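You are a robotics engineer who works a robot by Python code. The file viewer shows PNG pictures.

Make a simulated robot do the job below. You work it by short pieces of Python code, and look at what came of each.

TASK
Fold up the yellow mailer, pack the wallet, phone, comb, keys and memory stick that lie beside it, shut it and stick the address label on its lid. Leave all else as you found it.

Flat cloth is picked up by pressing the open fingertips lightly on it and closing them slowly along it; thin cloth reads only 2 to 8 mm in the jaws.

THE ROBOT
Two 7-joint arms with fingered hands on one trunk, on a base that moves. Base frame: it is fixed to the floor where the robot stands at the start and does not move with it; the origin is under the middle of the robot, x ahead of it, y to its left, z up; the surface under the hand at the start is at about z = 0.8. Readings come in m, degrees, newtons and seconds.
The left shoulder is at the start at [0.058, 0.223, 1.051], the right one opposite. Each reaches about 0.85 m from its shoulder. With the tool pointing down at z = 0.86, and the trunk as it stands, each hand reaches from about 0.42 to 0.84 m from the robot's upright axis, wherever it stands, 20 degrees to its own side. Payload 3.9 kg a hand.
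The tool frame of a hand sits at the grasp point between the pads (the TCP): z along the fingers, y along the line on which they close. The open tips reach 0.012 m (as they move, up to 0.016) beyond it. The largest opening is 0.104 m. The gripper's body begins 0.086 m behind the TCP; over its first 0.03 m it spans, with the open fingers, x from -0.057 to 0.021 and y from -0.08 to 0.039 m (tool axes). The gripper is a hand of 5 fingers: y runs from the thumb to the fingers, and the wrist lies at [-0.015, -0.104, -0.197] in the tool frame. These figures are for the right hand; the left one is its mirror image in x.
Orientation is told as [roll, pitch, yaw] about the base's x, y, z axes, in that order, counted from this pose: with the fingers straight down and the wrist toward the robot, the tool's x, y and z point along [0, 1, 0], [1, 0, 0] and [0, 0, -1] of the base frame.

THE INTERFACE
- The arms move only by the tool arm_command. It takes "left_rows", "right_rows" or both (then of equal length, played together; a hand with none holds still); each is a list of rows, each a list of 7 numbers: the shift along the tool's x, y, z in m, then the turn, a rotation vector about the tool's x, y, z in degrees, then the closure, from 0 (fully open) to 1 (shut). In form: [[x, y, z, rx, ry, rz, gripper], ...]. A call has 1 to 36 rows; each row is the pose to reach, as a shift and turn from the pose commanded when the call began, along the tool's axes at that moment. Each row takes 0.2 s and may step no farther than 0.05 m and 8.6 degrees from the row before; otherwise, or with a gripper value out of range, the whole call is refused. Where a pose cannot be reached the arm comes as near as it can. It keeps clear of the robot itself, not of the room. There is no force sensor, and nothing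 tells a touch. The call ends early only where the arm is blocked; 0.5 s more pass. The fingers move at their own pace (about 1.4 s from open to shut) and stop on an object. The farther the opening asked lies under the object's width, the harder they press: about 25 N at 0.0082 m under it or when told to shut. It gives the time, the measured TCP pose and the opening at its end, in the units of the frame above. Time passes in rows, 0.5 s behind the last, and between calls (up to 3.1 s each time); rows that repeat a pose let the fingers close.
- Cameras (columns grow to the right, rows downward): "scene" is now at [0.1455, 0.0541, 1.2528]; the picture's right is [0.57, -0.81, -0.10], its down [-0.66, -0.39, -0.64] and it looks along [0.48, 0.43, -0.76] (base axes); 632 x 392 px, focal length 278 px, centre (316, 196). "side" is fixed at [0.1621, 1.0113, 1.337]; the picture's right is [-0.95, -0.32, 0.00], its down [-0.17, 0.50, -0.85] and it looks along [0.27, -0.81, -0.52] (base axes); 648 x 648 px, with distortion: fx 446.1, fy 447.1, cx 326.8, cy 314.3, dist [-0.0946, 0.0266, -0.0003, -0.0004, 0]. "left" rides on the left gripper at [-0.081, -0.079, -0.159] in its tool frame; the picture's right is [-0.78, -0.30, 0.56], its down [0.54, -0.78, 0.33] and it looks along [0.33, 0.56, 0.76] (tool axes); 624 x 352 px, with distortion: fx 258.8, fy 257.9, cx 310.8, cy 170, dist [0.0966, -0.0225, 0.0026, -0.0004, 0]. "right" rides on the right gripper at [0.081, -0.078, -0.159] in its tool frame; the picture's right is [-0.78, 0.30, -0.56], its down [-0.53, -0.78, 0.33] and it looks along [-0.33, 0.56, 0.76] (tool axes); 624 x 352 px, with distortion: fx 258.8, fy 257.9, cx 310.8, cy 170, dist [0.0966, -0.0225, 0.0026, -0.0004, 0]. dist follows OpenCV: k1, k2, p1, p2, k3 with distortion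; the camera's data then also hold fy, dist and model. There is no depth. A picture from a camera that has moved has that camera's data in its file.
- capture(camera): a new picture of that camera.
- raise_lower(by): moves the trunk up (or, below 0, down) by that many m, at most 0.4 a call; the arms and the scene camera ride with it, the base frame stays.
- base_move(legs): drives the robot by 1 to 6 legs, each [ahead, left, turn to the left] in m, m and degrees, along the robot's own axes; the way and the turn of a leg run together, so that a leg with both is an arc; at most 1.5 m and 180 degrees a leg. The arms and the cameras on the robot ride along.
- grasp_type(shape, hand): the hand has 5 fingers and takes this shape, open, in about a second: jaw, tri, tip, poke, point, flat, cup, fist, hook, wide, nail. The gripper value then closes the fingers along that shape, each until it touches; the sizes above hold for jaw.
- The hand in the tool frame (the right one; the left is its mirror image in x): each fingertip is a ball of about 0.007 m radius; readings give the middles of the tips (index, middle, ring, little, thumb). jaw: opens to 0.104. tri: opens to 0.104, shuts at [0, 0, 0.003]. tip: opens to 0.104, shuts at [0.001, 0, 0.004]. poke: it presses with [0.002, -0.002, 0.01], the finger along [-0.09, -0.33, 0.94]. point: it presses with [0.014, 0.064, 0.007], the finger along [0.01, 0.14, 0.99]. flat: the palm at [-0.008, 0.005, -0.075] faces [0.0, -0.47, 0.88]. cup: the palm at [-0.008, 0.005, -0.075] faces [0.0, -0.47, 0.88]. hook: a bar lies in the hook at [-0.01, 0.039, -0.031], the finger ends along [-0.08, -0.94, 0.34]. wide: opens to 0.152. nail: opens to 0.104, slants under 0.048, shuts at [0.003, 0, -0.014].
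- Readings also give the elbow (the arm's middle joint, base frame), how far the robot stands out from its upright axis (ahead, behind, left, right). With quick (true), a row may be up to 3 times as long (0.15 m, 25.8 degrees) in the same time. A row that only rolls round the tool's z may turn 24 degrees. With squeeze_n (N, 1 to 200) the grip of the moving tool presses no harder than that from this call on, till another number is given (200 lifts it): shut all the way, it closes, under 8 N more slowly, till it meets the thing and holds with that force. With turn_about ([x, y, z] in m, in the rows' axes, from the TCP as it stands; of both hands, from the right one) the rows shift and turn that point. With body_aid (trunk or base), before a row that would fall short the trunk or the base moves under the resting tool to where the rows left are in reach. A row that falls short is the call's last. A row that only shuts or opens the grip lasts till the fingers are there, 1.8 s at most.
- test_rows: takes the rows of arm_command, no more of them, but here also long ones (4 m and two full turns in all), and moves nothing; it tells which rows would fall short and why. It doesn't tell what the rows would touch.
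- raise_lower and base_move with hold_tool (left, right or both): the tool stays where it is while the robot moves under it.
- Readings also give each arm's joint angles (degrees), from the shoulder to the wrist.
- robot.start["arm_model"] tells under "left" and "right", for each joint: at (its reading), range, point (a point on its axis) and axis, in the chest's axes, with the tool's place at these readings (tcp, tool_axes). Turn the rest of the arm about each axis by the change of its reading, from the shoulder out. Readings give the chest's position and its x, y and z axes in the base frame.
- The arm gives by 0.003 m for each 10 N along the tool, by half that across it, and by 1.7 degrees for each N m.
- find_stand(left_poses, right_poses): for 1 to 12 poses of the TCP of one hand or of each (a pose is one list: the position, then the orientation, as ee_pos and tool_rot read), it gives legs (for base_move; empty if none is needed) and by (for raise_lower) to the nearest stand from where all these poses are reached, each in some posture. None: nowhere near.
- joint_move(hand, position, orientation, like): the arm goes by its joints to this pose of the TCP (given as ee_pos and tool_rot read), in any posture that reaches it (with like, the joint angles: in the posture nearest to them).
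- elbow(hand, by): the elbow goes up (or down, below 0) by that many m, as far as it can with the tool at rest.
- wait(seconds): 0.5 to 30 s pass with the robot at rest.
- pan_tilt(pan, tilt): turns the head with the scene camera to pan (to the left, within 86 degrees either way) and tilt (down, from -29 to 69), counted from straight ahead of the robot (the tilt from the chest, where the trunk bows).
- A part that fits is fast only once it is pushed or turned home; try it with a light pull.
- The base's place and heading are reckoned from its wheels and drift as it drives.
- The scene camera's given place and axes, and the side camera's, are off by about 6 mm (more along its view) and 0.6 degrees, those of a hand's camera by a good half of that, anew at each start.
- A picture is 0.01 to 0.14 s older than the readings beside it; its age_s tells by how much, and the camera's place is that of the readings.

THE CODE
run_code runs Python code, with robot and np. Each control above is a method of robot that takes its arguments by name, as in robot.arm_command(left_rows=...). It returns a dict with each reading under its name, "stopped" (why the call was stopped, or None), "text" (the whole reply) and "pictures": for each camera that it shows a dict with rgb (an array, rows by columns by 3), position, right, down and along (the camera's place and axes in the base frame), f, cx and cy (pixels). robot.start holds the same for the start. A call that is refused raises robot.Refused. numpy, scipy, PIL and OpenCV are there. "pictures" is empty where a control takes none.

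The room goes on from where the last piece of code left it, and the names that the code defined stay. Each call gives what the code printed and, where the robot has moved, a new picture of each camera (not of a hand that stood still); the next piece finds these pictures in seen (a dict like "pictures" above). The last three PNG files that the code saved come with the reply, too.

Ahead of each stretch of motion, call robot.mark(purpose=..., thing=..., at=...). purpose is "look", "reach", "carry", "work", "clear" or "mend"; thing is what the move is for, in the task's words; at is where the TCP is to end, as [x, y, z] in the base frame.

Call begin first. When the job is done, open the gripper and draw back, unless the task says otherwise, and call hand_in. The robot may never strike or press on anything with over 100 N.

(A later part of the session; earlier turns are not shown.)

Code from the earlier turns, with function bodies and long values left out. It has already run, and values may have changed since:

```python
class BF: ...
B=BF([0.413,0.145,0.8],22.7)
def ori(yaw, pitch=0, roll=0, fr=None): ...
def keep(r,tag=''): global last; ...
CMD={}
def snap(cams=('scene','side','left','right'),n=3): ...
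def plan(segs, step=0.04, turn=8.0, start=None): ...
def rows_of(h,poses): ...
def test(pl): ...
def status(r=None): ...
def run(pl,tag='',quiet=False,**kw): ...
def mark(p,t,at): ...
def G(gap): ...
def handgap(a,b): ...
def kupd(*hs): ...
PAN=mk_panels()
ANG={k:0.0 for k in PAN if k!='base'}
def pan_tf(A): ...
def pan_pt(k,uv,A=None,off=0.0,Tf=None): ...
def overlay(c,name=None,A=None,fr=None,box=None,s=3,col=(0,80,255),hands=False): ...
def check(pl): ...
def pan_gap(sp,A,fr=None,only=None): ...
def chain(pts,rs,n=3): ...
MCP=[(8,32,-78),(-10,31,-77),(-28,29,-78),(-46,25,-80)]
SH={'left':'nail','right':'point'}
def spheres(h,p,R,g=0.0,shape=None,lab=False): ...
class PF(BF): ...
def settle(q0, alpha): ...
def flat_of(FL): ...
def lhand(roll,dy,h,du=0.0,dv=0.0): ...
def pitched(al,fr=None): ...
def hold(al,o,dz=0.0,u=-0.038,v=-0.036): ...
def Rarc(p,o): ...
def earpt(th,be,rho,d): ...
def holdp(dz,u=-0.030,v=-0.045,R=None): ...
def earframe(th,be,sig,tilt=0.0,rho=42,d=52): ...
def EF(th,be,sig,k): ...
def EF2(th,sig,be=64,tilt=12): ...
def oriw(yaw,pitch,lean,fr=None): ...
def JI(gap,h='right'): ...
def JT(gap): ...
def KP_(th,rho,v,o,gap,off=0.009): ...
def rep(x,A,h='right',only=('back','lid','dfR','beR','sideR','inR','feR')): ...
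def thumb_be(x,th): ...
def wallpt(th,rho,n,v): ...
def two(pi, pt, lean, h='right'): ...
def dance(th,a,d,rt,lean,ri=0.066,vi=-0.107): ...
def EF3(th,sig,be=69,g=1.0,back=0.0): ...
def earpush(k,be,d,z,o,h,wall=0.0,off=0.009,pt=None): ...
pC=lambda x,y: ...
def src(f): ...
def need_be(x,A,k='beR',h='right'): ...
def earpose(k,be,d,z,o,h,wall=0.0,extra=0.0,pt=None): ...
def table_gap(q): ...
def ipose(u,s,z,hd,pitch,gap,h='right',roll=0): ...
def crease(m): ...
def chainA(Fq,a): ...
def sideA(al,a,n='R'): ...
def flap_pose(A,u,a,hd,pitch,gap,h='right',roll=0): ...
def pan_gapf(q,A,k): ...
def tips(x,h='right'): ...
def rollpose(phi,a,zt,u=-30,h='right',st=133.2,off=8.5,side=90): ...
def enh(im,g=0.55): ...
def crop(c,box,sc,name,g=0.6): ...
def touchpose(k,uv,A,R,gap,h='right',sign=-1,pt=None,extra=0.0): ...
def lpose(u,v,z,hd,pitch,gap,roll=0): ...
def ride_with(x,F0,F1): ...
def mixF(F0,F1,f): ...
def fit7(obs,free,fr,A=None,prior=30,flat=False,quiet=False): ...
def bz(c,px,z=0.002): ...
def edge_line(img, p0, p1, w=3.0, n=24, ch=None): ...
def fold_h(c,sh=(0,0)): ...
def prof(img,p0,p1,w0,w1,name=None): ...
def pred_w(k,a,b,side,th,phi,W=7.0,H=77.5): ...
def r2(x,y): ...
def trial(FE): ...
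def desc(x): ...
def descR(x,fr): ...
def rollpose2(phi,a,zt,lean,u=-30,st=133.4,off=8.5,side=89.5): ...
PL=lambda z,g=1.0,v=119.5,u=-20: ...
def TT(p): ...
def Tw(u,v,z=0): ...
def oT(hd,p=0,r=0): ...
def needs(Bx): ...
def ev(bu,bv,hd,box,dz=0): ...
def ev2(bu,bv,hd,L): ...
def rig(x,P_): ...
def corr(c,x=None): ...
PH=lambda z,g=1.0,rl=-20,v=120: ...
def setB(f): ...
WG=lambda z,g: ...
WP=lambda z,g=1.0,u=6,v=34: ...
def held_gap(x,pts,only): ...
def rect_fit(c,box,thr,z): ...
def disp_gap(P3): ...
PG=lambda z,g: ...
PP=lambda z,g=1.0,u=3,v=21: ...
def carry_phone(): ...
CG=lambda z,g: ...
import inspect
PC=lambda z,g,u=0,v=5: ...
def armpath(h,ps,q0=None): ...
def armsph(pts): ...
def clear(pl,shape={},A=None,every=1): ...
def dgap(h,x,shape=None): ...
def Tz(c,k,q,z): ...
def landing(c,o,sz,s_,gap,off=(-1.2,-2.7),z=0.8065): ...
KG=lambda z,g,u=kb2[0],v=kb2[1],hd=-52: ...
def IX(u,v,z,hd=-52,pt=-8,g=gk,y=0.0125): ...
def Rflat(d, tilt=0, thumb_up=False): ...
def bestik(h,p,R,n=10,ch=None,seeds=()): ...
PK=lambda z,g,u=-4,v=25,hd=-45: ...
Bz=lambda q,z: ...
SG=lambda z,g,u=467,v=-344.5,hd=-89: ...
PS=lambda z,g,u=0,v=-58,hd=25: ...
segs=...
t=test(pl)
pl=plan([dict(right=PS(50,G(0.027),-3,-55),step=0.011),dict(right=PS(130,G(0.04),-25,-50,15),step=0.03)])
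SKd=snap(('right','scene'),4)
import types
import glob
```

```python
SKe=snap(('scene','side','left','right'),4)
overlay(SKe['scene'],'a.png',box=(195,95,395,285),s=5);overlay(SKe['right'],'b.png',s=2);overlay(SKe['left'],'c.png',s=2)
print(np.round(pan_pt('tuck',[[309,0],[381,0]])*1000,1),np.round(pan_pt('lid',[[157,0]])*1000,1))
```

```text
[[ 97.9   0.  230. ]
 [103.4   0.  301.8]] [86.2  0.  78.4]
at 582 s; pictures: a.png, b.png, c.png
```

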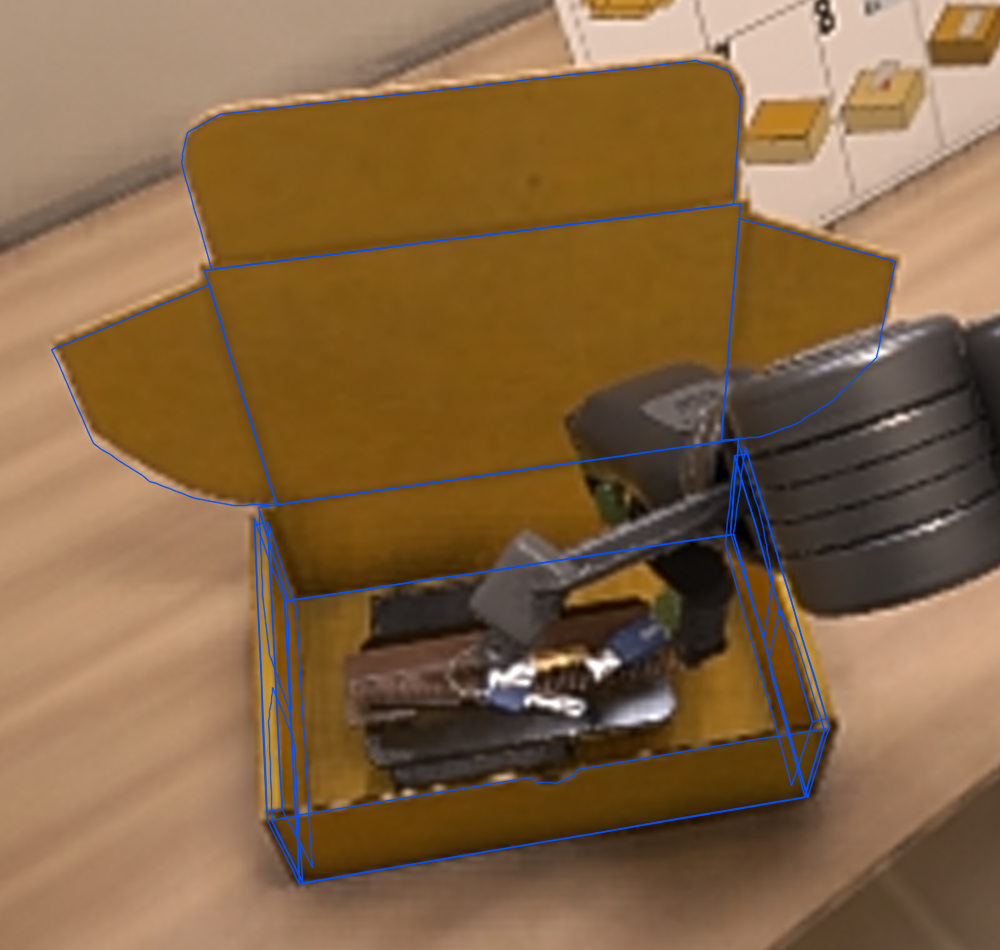

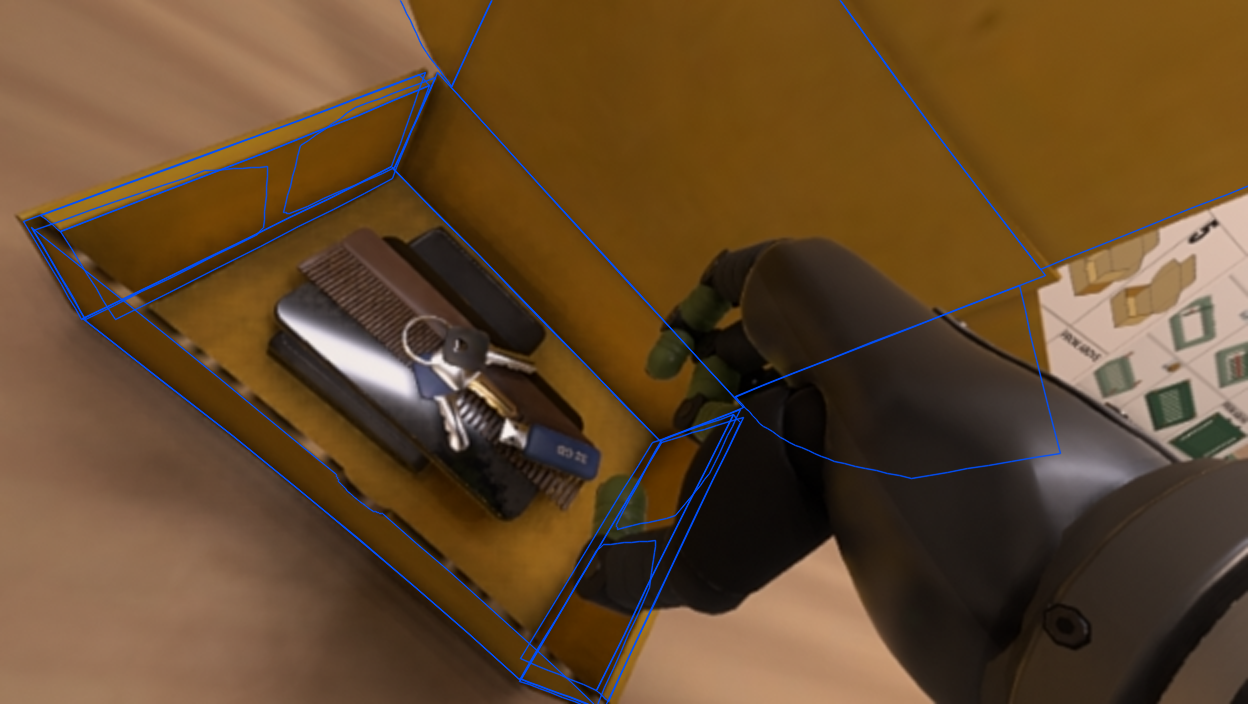

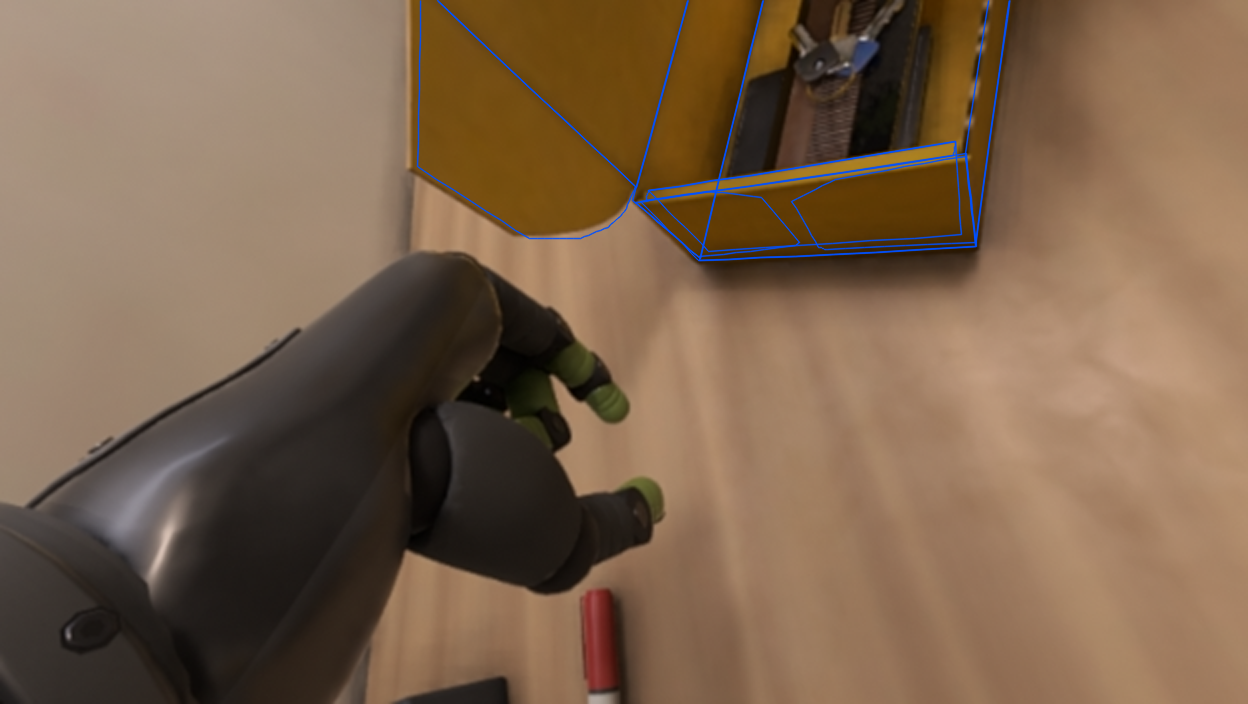

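```python
SH['right']='jaw';SH['left']='jaw'
def TK(th,rel,g,a=54,v=-15,roll=12,A=None,up=0):
    A=dict(A or ANG,tuck=th);psi=th-(90-A['back']-A['lid']);R=ori(0,psi-rel,roll)
    return (B.w(pan_pt('tuck',[309+a+up,v],A))-R@np.array([0,0,0.003]),R,g)
def FP(h,th,db,hd,pt=42,a=95,d=None,extra=0.0,A0=None):
    k='dfL' if h=='left' else 'dfR';s=1 if h=='left' else -1;A=dict(A0 or ANG);A[k]=th;A['lid']=A['lid']+db
    d=62-9*th/97 if d is None else d
    return touchpose(k,[157+a,s*(113+d)],A,ori(-s*hd,pt),0,h,-1,extra=extra),A
g40=G(0.04)
appr=[dict(right=(B.w(np.array([5,-40,250])/1000),ori(5,10,10),G(0.055)),left=(B.w(np.array([70,255,160])/1000),ori(-72,22),0.6),step=0.04),
      dict(right=(B.w(np.array([55,-22,335])/1000),ori(0,10,12),g40),left=(B.w(np.array([122,225,172])/1000),ori(-84,36),1.0),step=0.04),
      dict(right=TK(0,-10,g40,up=42),left=FP('left',3,0,88,extra=22,d=80)[0],step=0.03),
      dict(right=TK(0,-8,g40),left=FP('left',3,0,88,extra=18)[0],step=0.02)]
pl=plan(appr,start={h:[CMD[h][0],CMD[h][1],0.0] for h in CMD});clear(pl,every=2);check(pl)
arc=[TK(th,rel,1.0) for th,rel in zip(np.linspace(0,100,13)[1:],np.linspace(-8,14,13)[1:])]
ap=armpath('right',pl['right']+arc)
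for x,(q,e,m,pts),th in list(zip(arc,ap[len(pl['right']):],np.linspace(0,100,13)[1:]))[1::2]: print(round(th),np.round(B.b(x[0])*1000),rep(x,dict(ANG,tuck=th),'right',only=('tuck','lid','front','dfR')),'e%.4f m%.0f'%(e,m),q.round(),TT(pts[3])[0].round())
t=test({'right':pl['right']+arc})
```

```text
right
  0 [391.  30. 160.] hand lid 42 arm tuck 187 disp 463 tab 147 e0.0000 m14 [  89.   38. -110.  130.   34.  -70.   93.]
  2 [407.  28. 220.] hand lid 47 arm tuck 204 disp 479 tab 204 e0.0000 m11 [  93.   41. -104.  133.   37.  -72.   97.]
  4 [432.  24. 278.] hand tuck 35 arm tuck 215 disp 493 tab 262 e0.0000 m13 [ 98.  40. -98. 131.  44. -73.  98.]
  6 [467.  20. 335.] hand tuck 30 arm tuck 229 disp 506 tab 320 e0.0000 m21 [104.  36. -94. 123.  54. -74.  95.]
  8 [515.   4. 329.] hand tuck 25 arm tuck 194 disp 491 tab 315 e0.0000 m35 [103.  32. -94. 109.  61. -69.  85.]
  10 [513.   5. 301.] hand tuck 18 arm tuck 171 disp 477 tab 288 e0.0000 m35 [100.  32. -95. 109.  58. -68.  87.]
  11 [512.   5. 287.] hand tuck 17 arm tuck 160 disp 471 tab 275 e0.0000 m35 [ 99.  32. -96. 109.  57. -67.  87.]
left
  0 [566. 293. 145.] hand dfL 47 arm dfL 220 disp 195 tab 130 e0.0000 m31 [ 23.  62. -29. 113.  83. -57. -25.]
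  2 [591. 272. 155.] hand dfL 41 arm dfL 222 disp 175 tab 134 e0.0000 m44 [ 25.  57. -26. 100. 100. -59. -50.]
  4 [615. 245. 164.] hand dfL 33 arm dfL 217 disp 174 tab 144 e0.0000 m47 [ 31.  48. -25.  85. 111. -68. -68.]
  6 [637. 212. 172.] hand dfL 33 arm dfL 208 disp 153 tab 157 e0.0000 m35 [ 40.  38. -26.  66. 117. -80. -81.]
  8 [606. 200. 171.] hand dfL 3 arm dfL 188 disp 133 tab 155 e0.0000 m34 [ 36.  36. -24.  68. 121. -81. -84.]
  10 [617. 182. 169.] hand dfL 10 arm dfL 177 disp 130 tab 154 e0.0000 m33 [ 40.  33. -26.  63. 120. -82. -85.]
  11 [622. 173. 169.] hand dfL 18 arm dfL 171 disp 129 tab 153 e0.0000 m33 [ 42.  32. -27.  60. 119. -82. -86.]
min hand gap 0.187 at row 11
17 [ 86. -16. 286.] low 273 thumb | front 248th lid 44fi tuck -2fi dfR 80fi e0.0000 m23 [ 97.  34. -99. 121.  37. -71. 100.] [ 155. -210.  477.]
33 [ 70. -16. 280.] low 266 thumb | front 230th lid 43fi tuck -1fi dfR 79fi e0.0000 m15 [  92.   35. -104.  129.   14.  -79.  108.] [ 155. -211.  453.]
50 [ 57. -16. 270.] low 255 thumb | front 211th lid 43fi tuck -1fi dfR 78fi e0.0000 m12 [  86.   33. -111.  132.   -9.  -87.  113.] [ 161. -207.  421.]
67 [ 48. -16. 257.] low 230 wrist | front 170wr lid 42fi tuck -2fi dfR 76fi e0.0000 m15 [  80.   30. -119.  129.  -31.  -95.  116.] [ 168. -197.  387.]
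83 [ 42. -16. 241.] low 166 wrist | front 116wr lid 42fi tuck -2fi dfR 75fi e0.0000 m13 [  75.   27. -126.  122.  -50. -102.  118.] [ 176. -182.  356.]
100 [ 41. -16. 225.] low 102 wrist | front 61wr lid 41fi tuck -2fi dfR 73fi e0.0000 m7 [  70.   23. -130.  110.  -64. -108.  121.] [ 185. -163.  328.]
TEST 24 every row is in reach
right fingertips at the last pose, as now bent (base frame): [[0.44, 0.12, 1.056], [0.401, 0.113, 1.029], [0.392, 0.098, 1.027], [0.385, 0.086, 1.025], [0.431, 0.123, 1.001]]
at 582 s; pictures: scene, side
```

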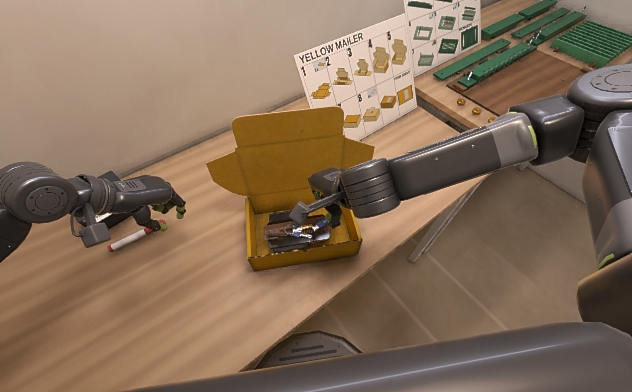

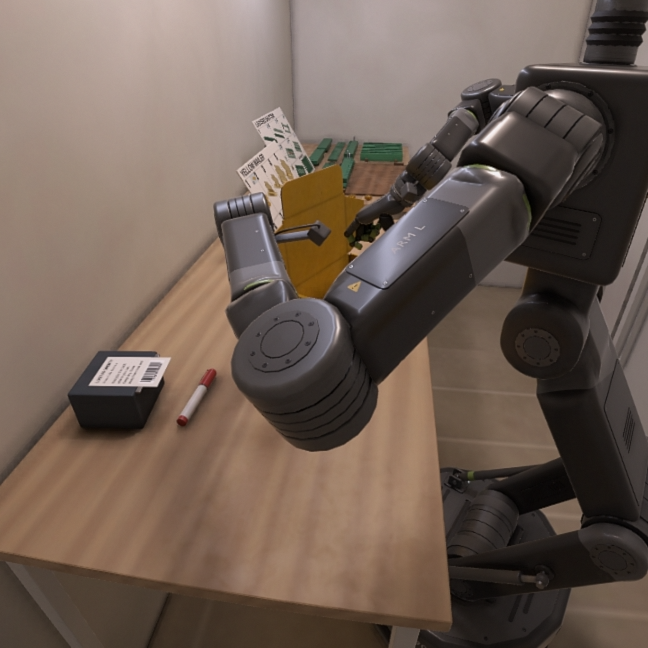

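```python
xl=FP('left',3,0,88,extra=28)[0]
appr[2]['left']=(xl[0]+B.R@[0.004,0.02,0],xl[1],1.0);appr[3]['left']=xl
mark('reach','mailer tuck flap',TK(0,-8,0)[0])
for h in ('right','left'): keep(robot.grasp_type(shape='jaw',hand=h));CMD[h][2]=0
pl=plan(appr);print([pan_gap(spheres('left',*x),ANG,only=['dfL'])['dfL'][0] for x in pl['left']]);t=test(pl)
if 'short' not in t['text']:
    r=run(pl,'to tuck',squeeze_n=200);kupd('left','right')
    SKf=snap(('scene','side','left','right'),3);overlay(SKf['right'],'a.png',s=2);overlay(SKf['side'],'b.png',box=(220,110,420,350),s=4);overlay(SKf['left'],'c.png',s=2)
```

```text
[47, 43, 41, 39, 33, 30, 33, 33, 36, 32, 30, 28]
TEST 12 every row is in reach
left fingertips at the last pose, as now bent (base frame): [[0.575, 0.245, 1.004], [0.591, 0.24, 1.004], [0.607, 0.238, 1.006], [0.626, 0.25, 1.017], [0.601, 0.33, 0.926]]
right fingertips at the last pose, as now bent (base frame): [[0.564, 0.095, 1.09], [0.563, 0.078, 1.086], [0.558, 0.063, 1.086], [0.548, 0.046, 1.1], [0.451, 0.119, 1.084]]
t 588.3 rows 12
  left box [136.3 183.1 166.2] err mm [ 0.5 -1.  -1.7] rot err 0.3 gap 0.0000 q [42.6, 30.3, -26.1, 57.5, 117.7, -82.9, -86.8]
  right box [105.4 -15.5 290.6] err mm [3.5 0.1 3.9] rot err 0.5 gap 0.0400 q [99.6, 32.5, -97.3, 109.5, 57.3, -66.3, 87.6]
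at 588 s; pictures: scene, right, left, side, a.png, b.png, c.png
```

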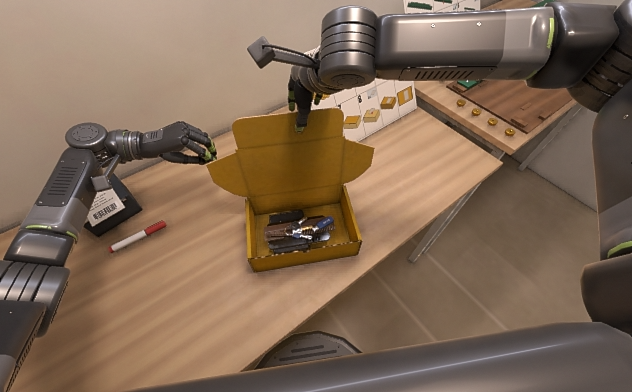

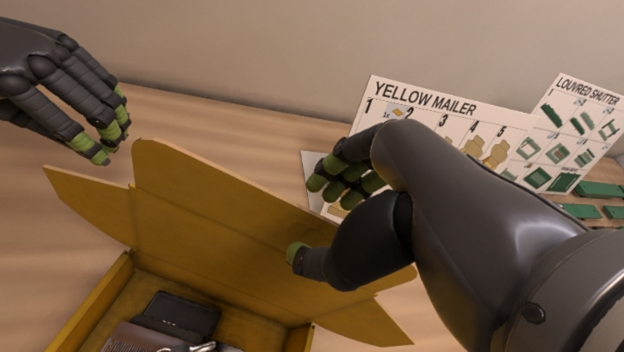

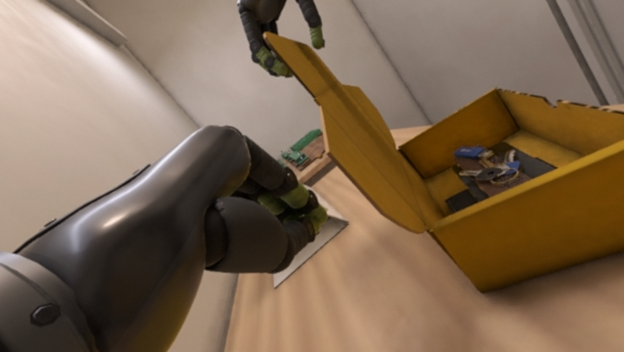

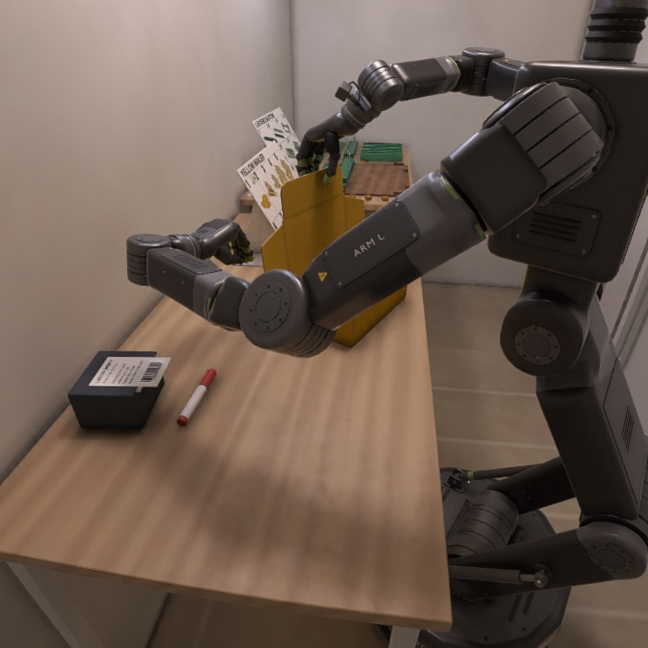

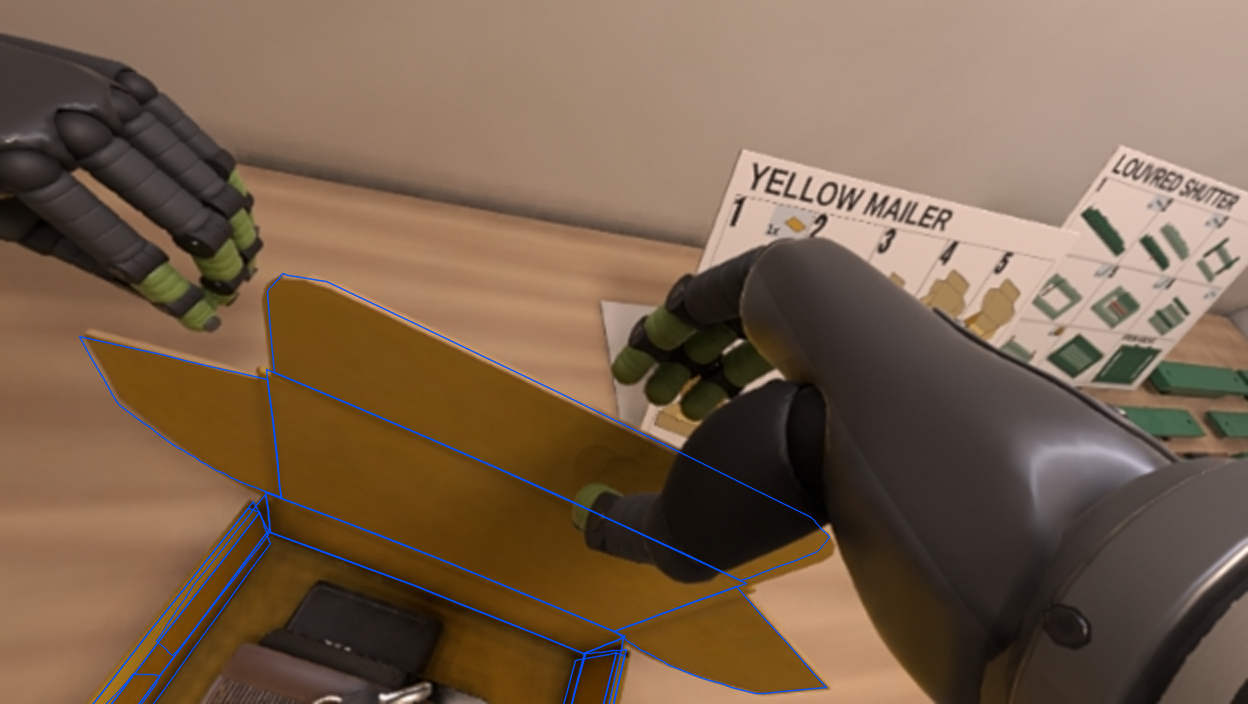

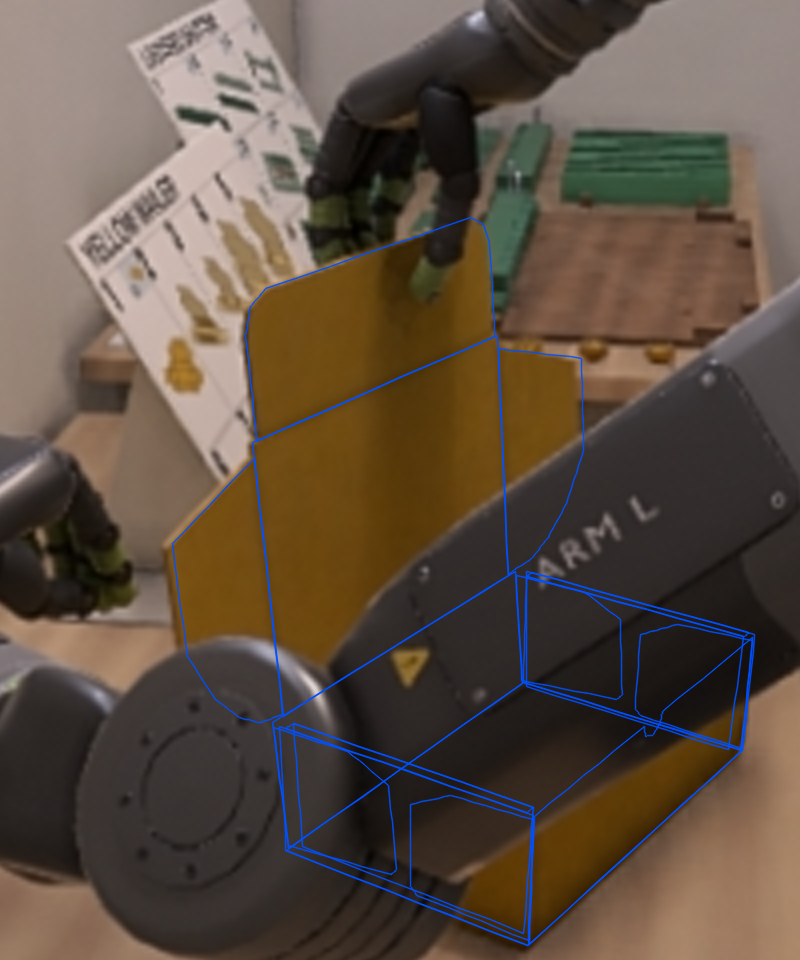

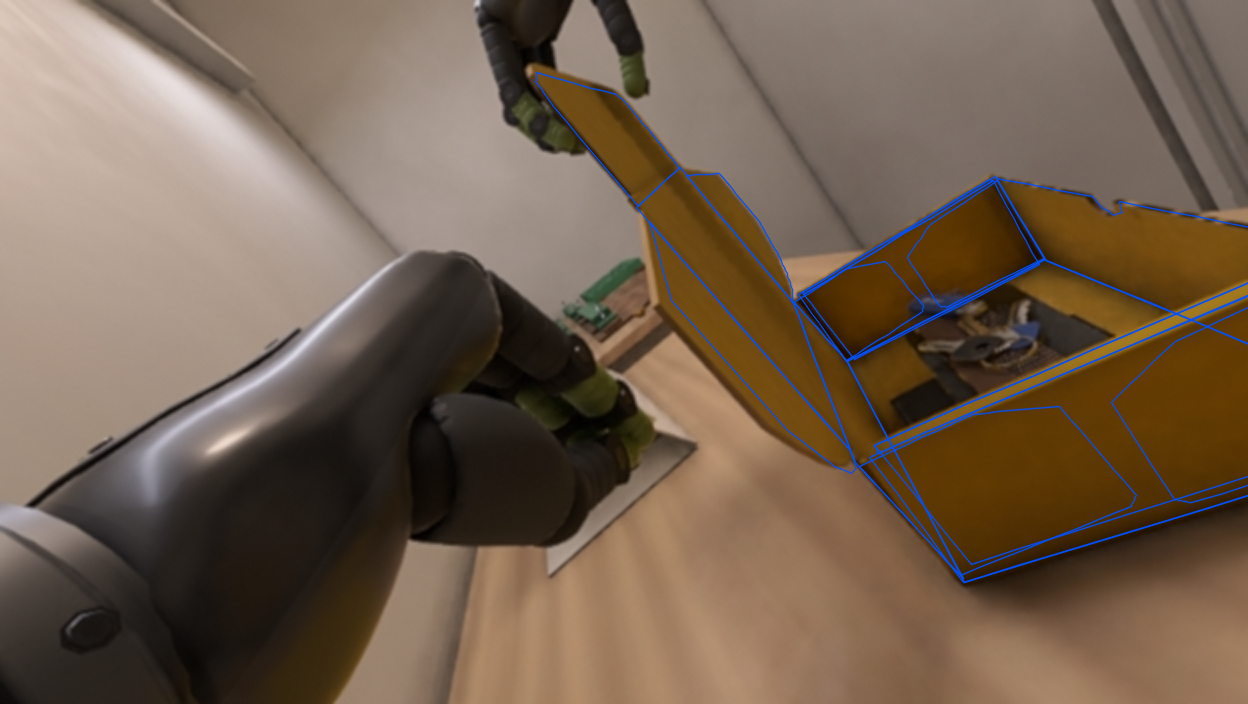

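```python
status()
mark('work','mailer tuck flap',arc[-1][0])
r=run(dict(right=[TK(0,-8,G(0.02)),TK(0,-8,1.0),TK(0,-8,1.0),TK(0,-8,1.0)]),'tuck pinch',squeeze_n=12);print(r['right_fingertips'])
r=run(dict(right=arc[:6]),'tuck 50');print(r['right_fingertips'])
A1=dict(ANG,tuck=50)
SKf=snap(('scene','side','left'),3);overlay(SKf['left'],'a.png',A=A1,s=2);overlay(SKf['side'],'b.png',A=A1,box=(220,110,420,350),s=4)
```

```text
left box [136.3 183.1 166.2] err mm [ 0.2 -0.6 -1. ] rot err 0.3 gap 0.0000 q [42.6, 30.3, -26.1, 57.5, 117.7, -82.9, -86.8]
  right box [105.4 -15.5 290.6] err mm [1.1 0.3 1.3] rot err 0.4 gap 0.0400 q [99.6, 32.5, -97.3, 109.5, 57.3, -66.3, 87.6]
t 590.6 rows 4
  left box [136.4 183.3 166.2] err mm [ 0.3 -0.5 -1. ] rot err 0.3 gap 0.0000 q [42.6, 30.3, -26.1, 57.5, 117.7, -82.9, -86.8]
  right box [102.7 -15.8 287.1] err mm [ 0.9 -0.2  0.4] rot err 0.3 gap 0.0001 q [99.3, 32.6, -97.4, 109.8, 57.1, -66.1, 87.5]
[[0.0061, 0.0061, 0.0037], [-0.0115, 0.0059, 0.0035], [-0.0286, 0.0045, 0.0011], [-0.0431, 0.0058, -0.0123], [0.0002, -0.0074, 0.0035]]
t 592.2 rows 6
  left box [133.8 183.5 166.3] err mm [-2.2 -0.3 -0.9] rot err 0.3 gap 0.0000 q [42.7, 30.0, -26.2, 56.6, 117.6, -83.1, -87.4]
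  right box [ 54.2 -16.9 278.2] err mm [-3.1 -1.2  8.3] rot err 1.0 gap 0.0009 q [84.8, 34.2, -109.8, 132.9, -10.7, -87.2, 111.9]
[[0.0049, 0.008, 0.0052], [-0.0097, 0.008, 0.0034], [-0.028, 0.0062, 0.0016], [-0.0438, 0.0085, -0.0112], [0.0012, -0.005, 0.0014]]
at 592 s; pictures: scene, right, side, a.png, b.png
```

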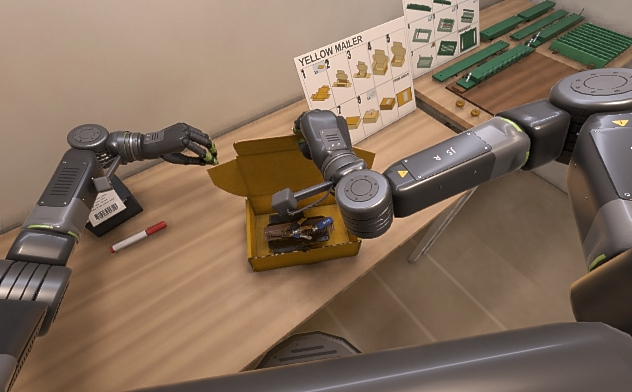

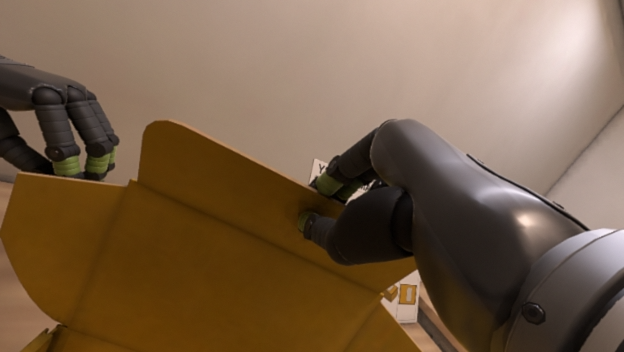

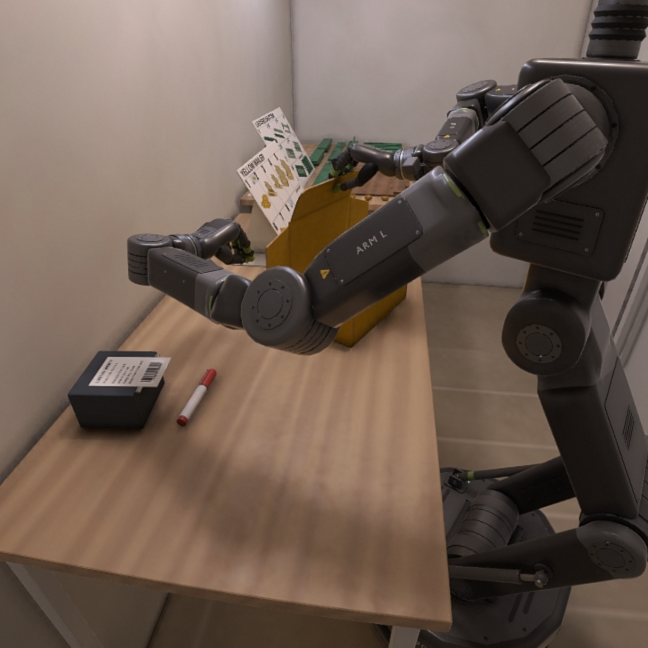

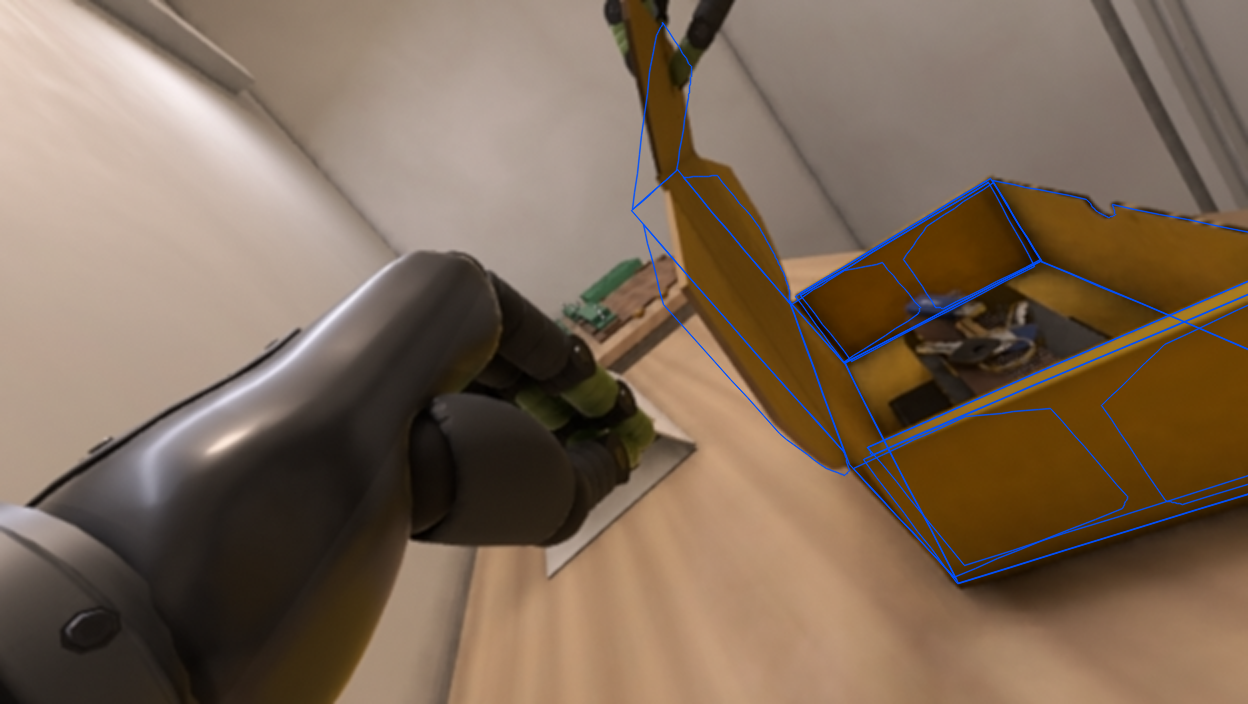

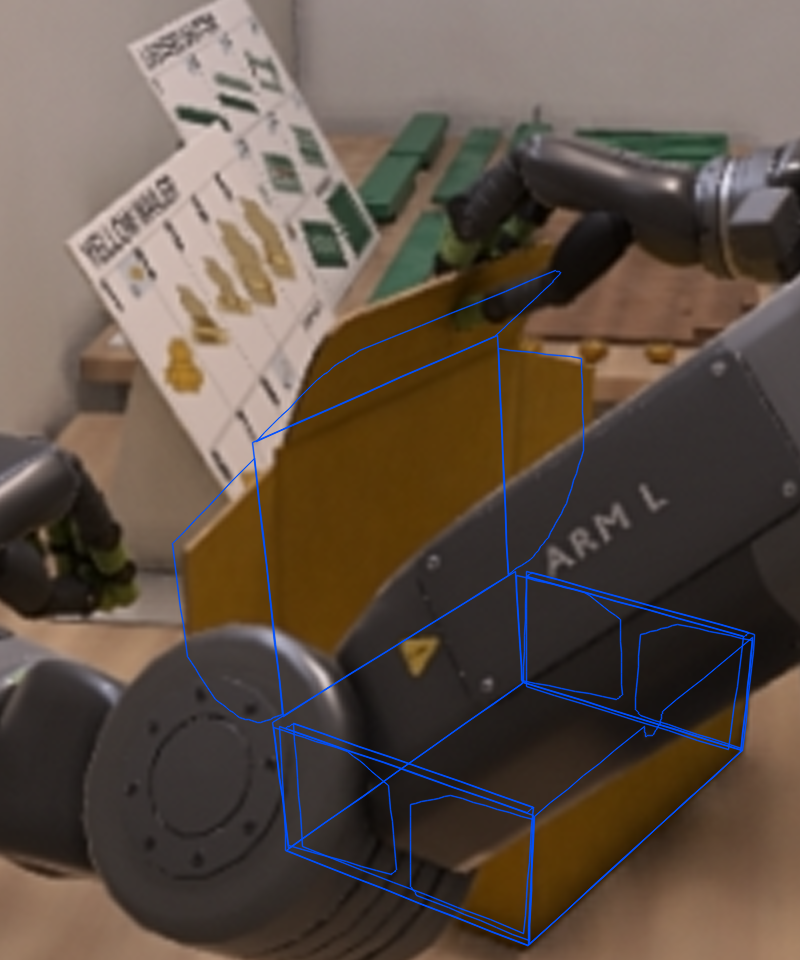

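```python
r=run(dict(right=arc[6:]),'tuck 100');print(r['right_fingertips'])
A1=dict(ANG,tuck=90)
SKf=snap(('scene','side','left','right'),3);overlay(SKf['left'],'a.png',A=A1,s=2);overlay(SKf['side'],'b.png',A=A1,box=(220,110,420,350),s=4);overlay(SKf['right'],'c.png',A=A1,s=2)
```

```text
t 593.9 rows 6
  left box [135.9 183.8 166.1] err mm [-0.2  0.1 -1.1] rot err 0.3 gap 0.0000 q [42.8, 30.2, -26.2, 57.2, 117.7, -83.0, -86.9]
  right box [ 39.5 -16.5 227.2] err mm [-1.7 -0.8  2.1] rot err 0.7 gap 0.0016 q [60.1, 29.0, -118.1, 109.8, -72.6, -98.1, 117.0]
[[0.0056, 0.0071, 0.0045], [-0.0107, 0.0082, 0.0039], [-0.0282, 0.0076, 0.0014], [-0.0428, 0.0062, -0.0109], [-0.0002, -0.0062, 0.0018]]
at 594 s; pictures: scene, right, side, a.png, b.png, c.png
```

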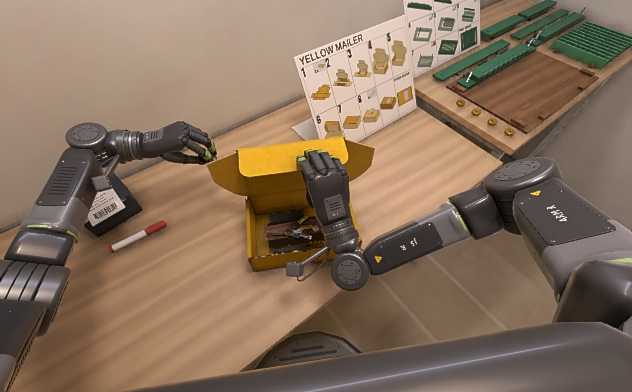

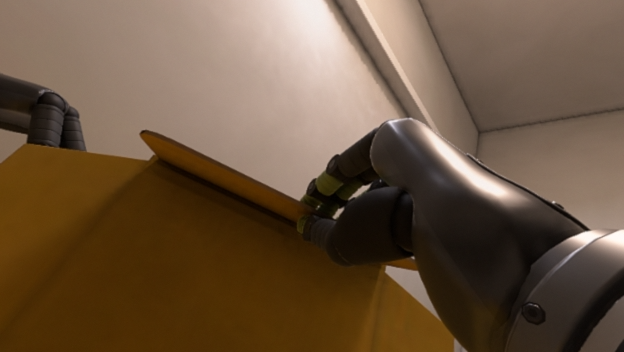

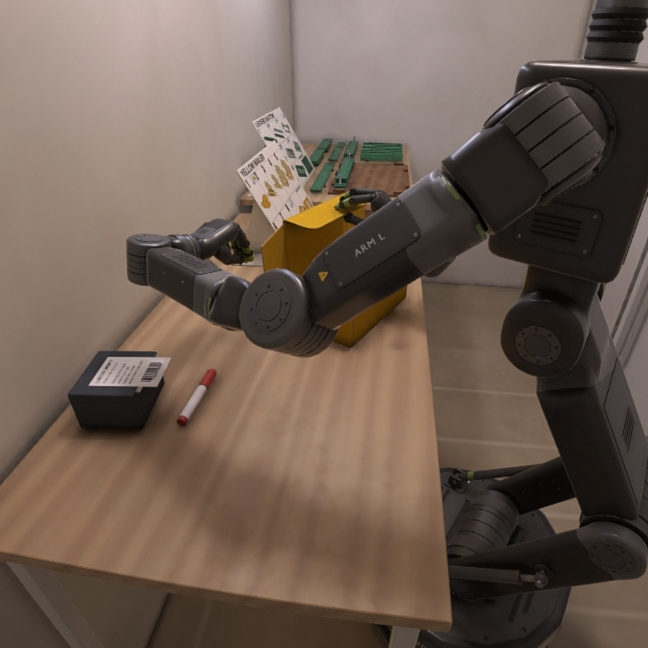

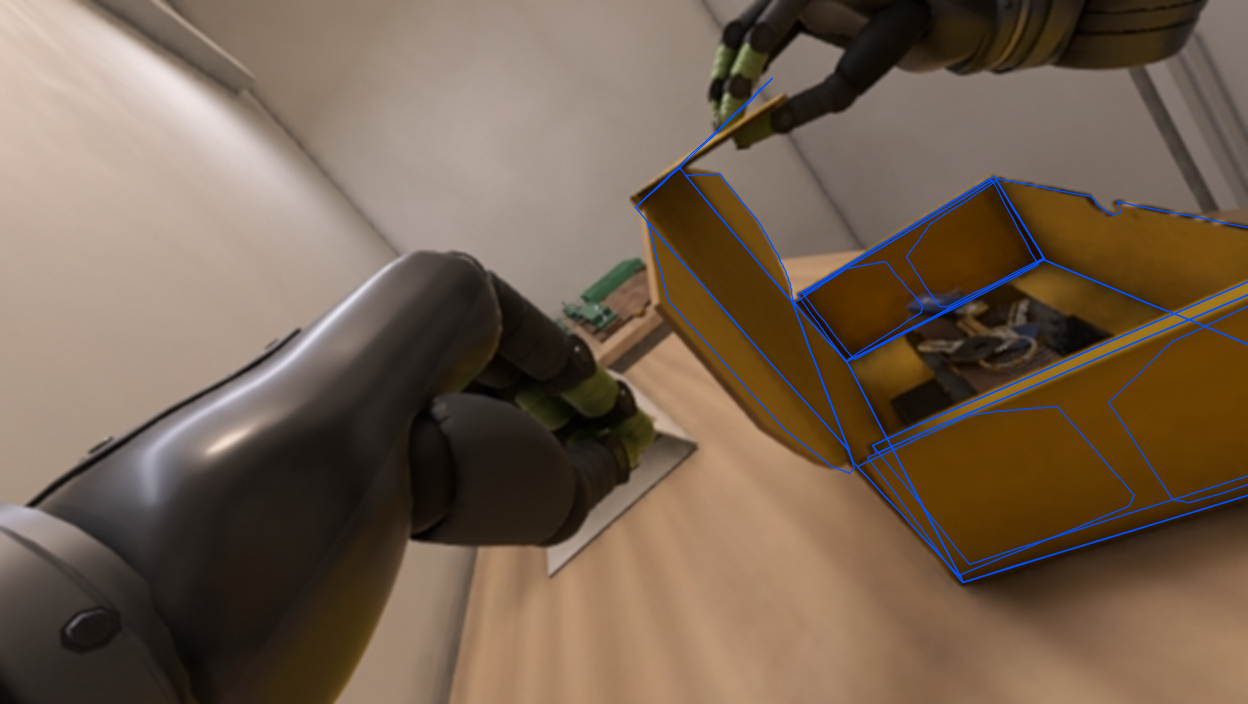

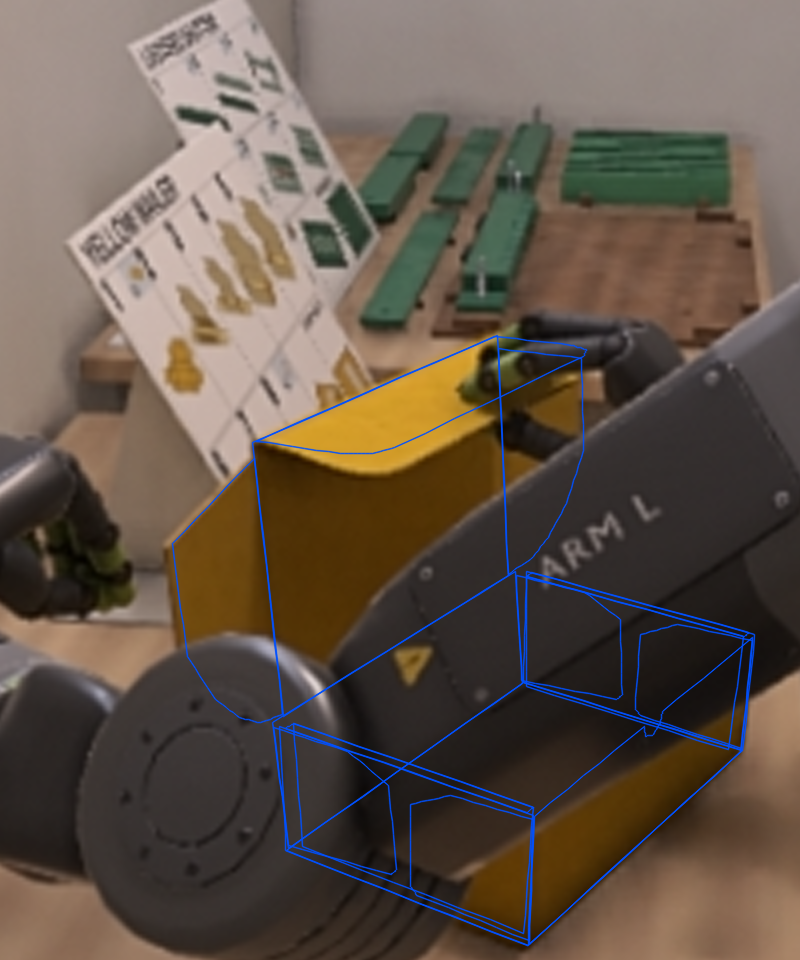

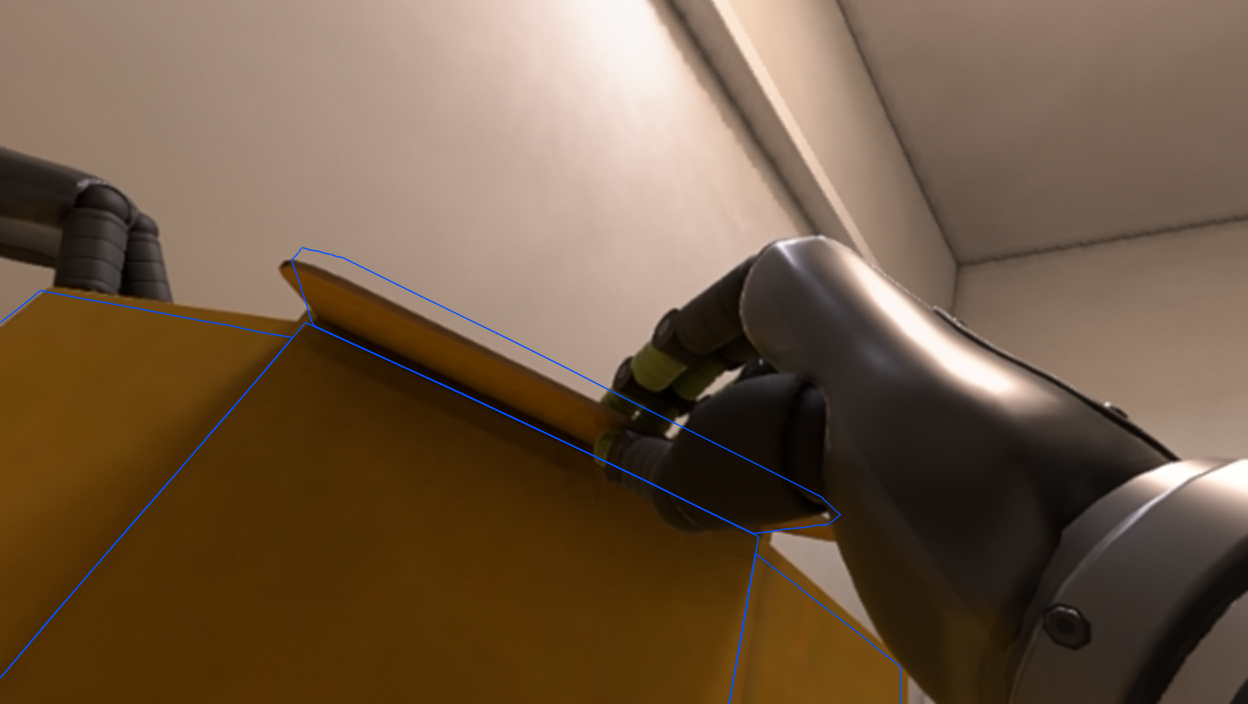

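```python
A2=dict(ANG,tuck=79,dfL=1)
xr=FP('right',14,0,88,extra=16,A0=A2)[0];xl=FP('left',1,0,88,extra=10,A0=A2)[0];x0=CMD['right']
segs=[dict(right=(x0[0]+[0,0,0.008],x0[1],G(0.05)),n=4),dict(right=(B.w(np.array([0,-45,238])/1000),ori(5,76,12),G(0.05)),step=0.025),
      dict(right=(B.w(np.array([8,-190,220])/1000),ori(42,56,5),G(0.03)),step=0.04),dict(right=(B.w(np.array([75,-245,190])/1000),ori(72,46),1.0),step=0.04),
      dict(right=(xr[0]+B.R@[0.008,-0.035,0.003],xr[1],1.0),step=0.035),dict(right=xr,left=xl,step=0.02)]
pl=plan(segs);clear({'right':pl['right']},A=A2,every=2);t=test(pl)
```

```text
right
  0 [458.  32. 227.] hand tuck -8 arm front 66 disp 460 tab 104 e0.0000 m17 [  60.   29. -118.  110.  -72.  -98.  117.]
  2 [458.  32. 231.] hand tuck 3 arm front 69 disp 458 tab 108 e0.0000 m17 [  61.   29. -118.  110.  -71.  -98.  116.]
  4 [441.  30. 235.] hand tuck 10 arm front 86 disp 470 tab 121 e0.0000 m18 [  61.   32. -119.  115.  -72.  -97.  116.]
  6 [408.  24. 238.] hand tuck 14 arm sideR 117 disp 498 tab 147 e0.0000 m21 [  63.   39. -122.  123.  -73.  -94.  117.]
  8 [385. -29. 231.] hand tuck 7 arm sideR 147 disp 552 tab 180 e0.0000 m15 [  76.   57. -132.  126.  -77.  -73.  136.]
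  10 [362. -83. 224.] hand tuck 40 arm sideR 212 disp 599 tab 192 e0.0000 m7 [  91.   71. -140.  120.  -96.  -51.  164.]
  12 [ 359. -129.  212.] hand dfR 38 arm dfR 217 disp 631 tab 187 e0.1645 m1 [ 108.   69. -146.  108. -119.  -49.  171.]
  14 [ 377. -169.  198.] hand dfR 37 arm dfR 219 disp 651 tab 179 e0.3036 m1 [ 114.   60. -146.   94. -129.  -59.  171.]
  16 [ 403. -188.  184.] hand dfR 40 arm dfR 211 disp 652 tab 169 e0.3583 m1 [ 110.   48. -146.   79. -132.  -71.  171.]
  18 [ 436. -186.  173.] hand dfR 40 arm dfR 196 disp 632 tab 157 e0.3786 m1 [ 103.   37. -146.   62. -133.  -82.  171.]
  20 [ 444. -151.  170.] hand dfR 16 arm dfR 162 disp 597 tab 154 e0.3644 m1 [ 105.   35. -146.   68. -131.  -77.  171.]
TEST 21 right hand would fall short: row 12, 13, 14, 15, 16, 17, 18, 19, 20, 21 (row 12: joint 3, 7 at its end (1 is at the shoulder); short by 0.017 m and 4.0 degrees; another posture of the arm reaches the last pose; with body_aid the robot looks for a place from which the rows are in reach)
left fingertips at the last pose, as now bent (base frame): [[0.568, 0.287, 0.969], [0.586, 0.285, 0.967], [0.601, 0.282, 0.972], [0.618, 0.285, 0.982], [0.576, 0.29, 0.968]]
right fingertips at the last pose, as now bent (base frame): [[0.467, -0.054, 0.971], [0.484, -0.058, 0.972], [0.5, -0.064, 0.973], [0.511, -0.079, 0.982], [0.47, -0.066, 0.964]]
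at 594 s; pictures: scene, side
```

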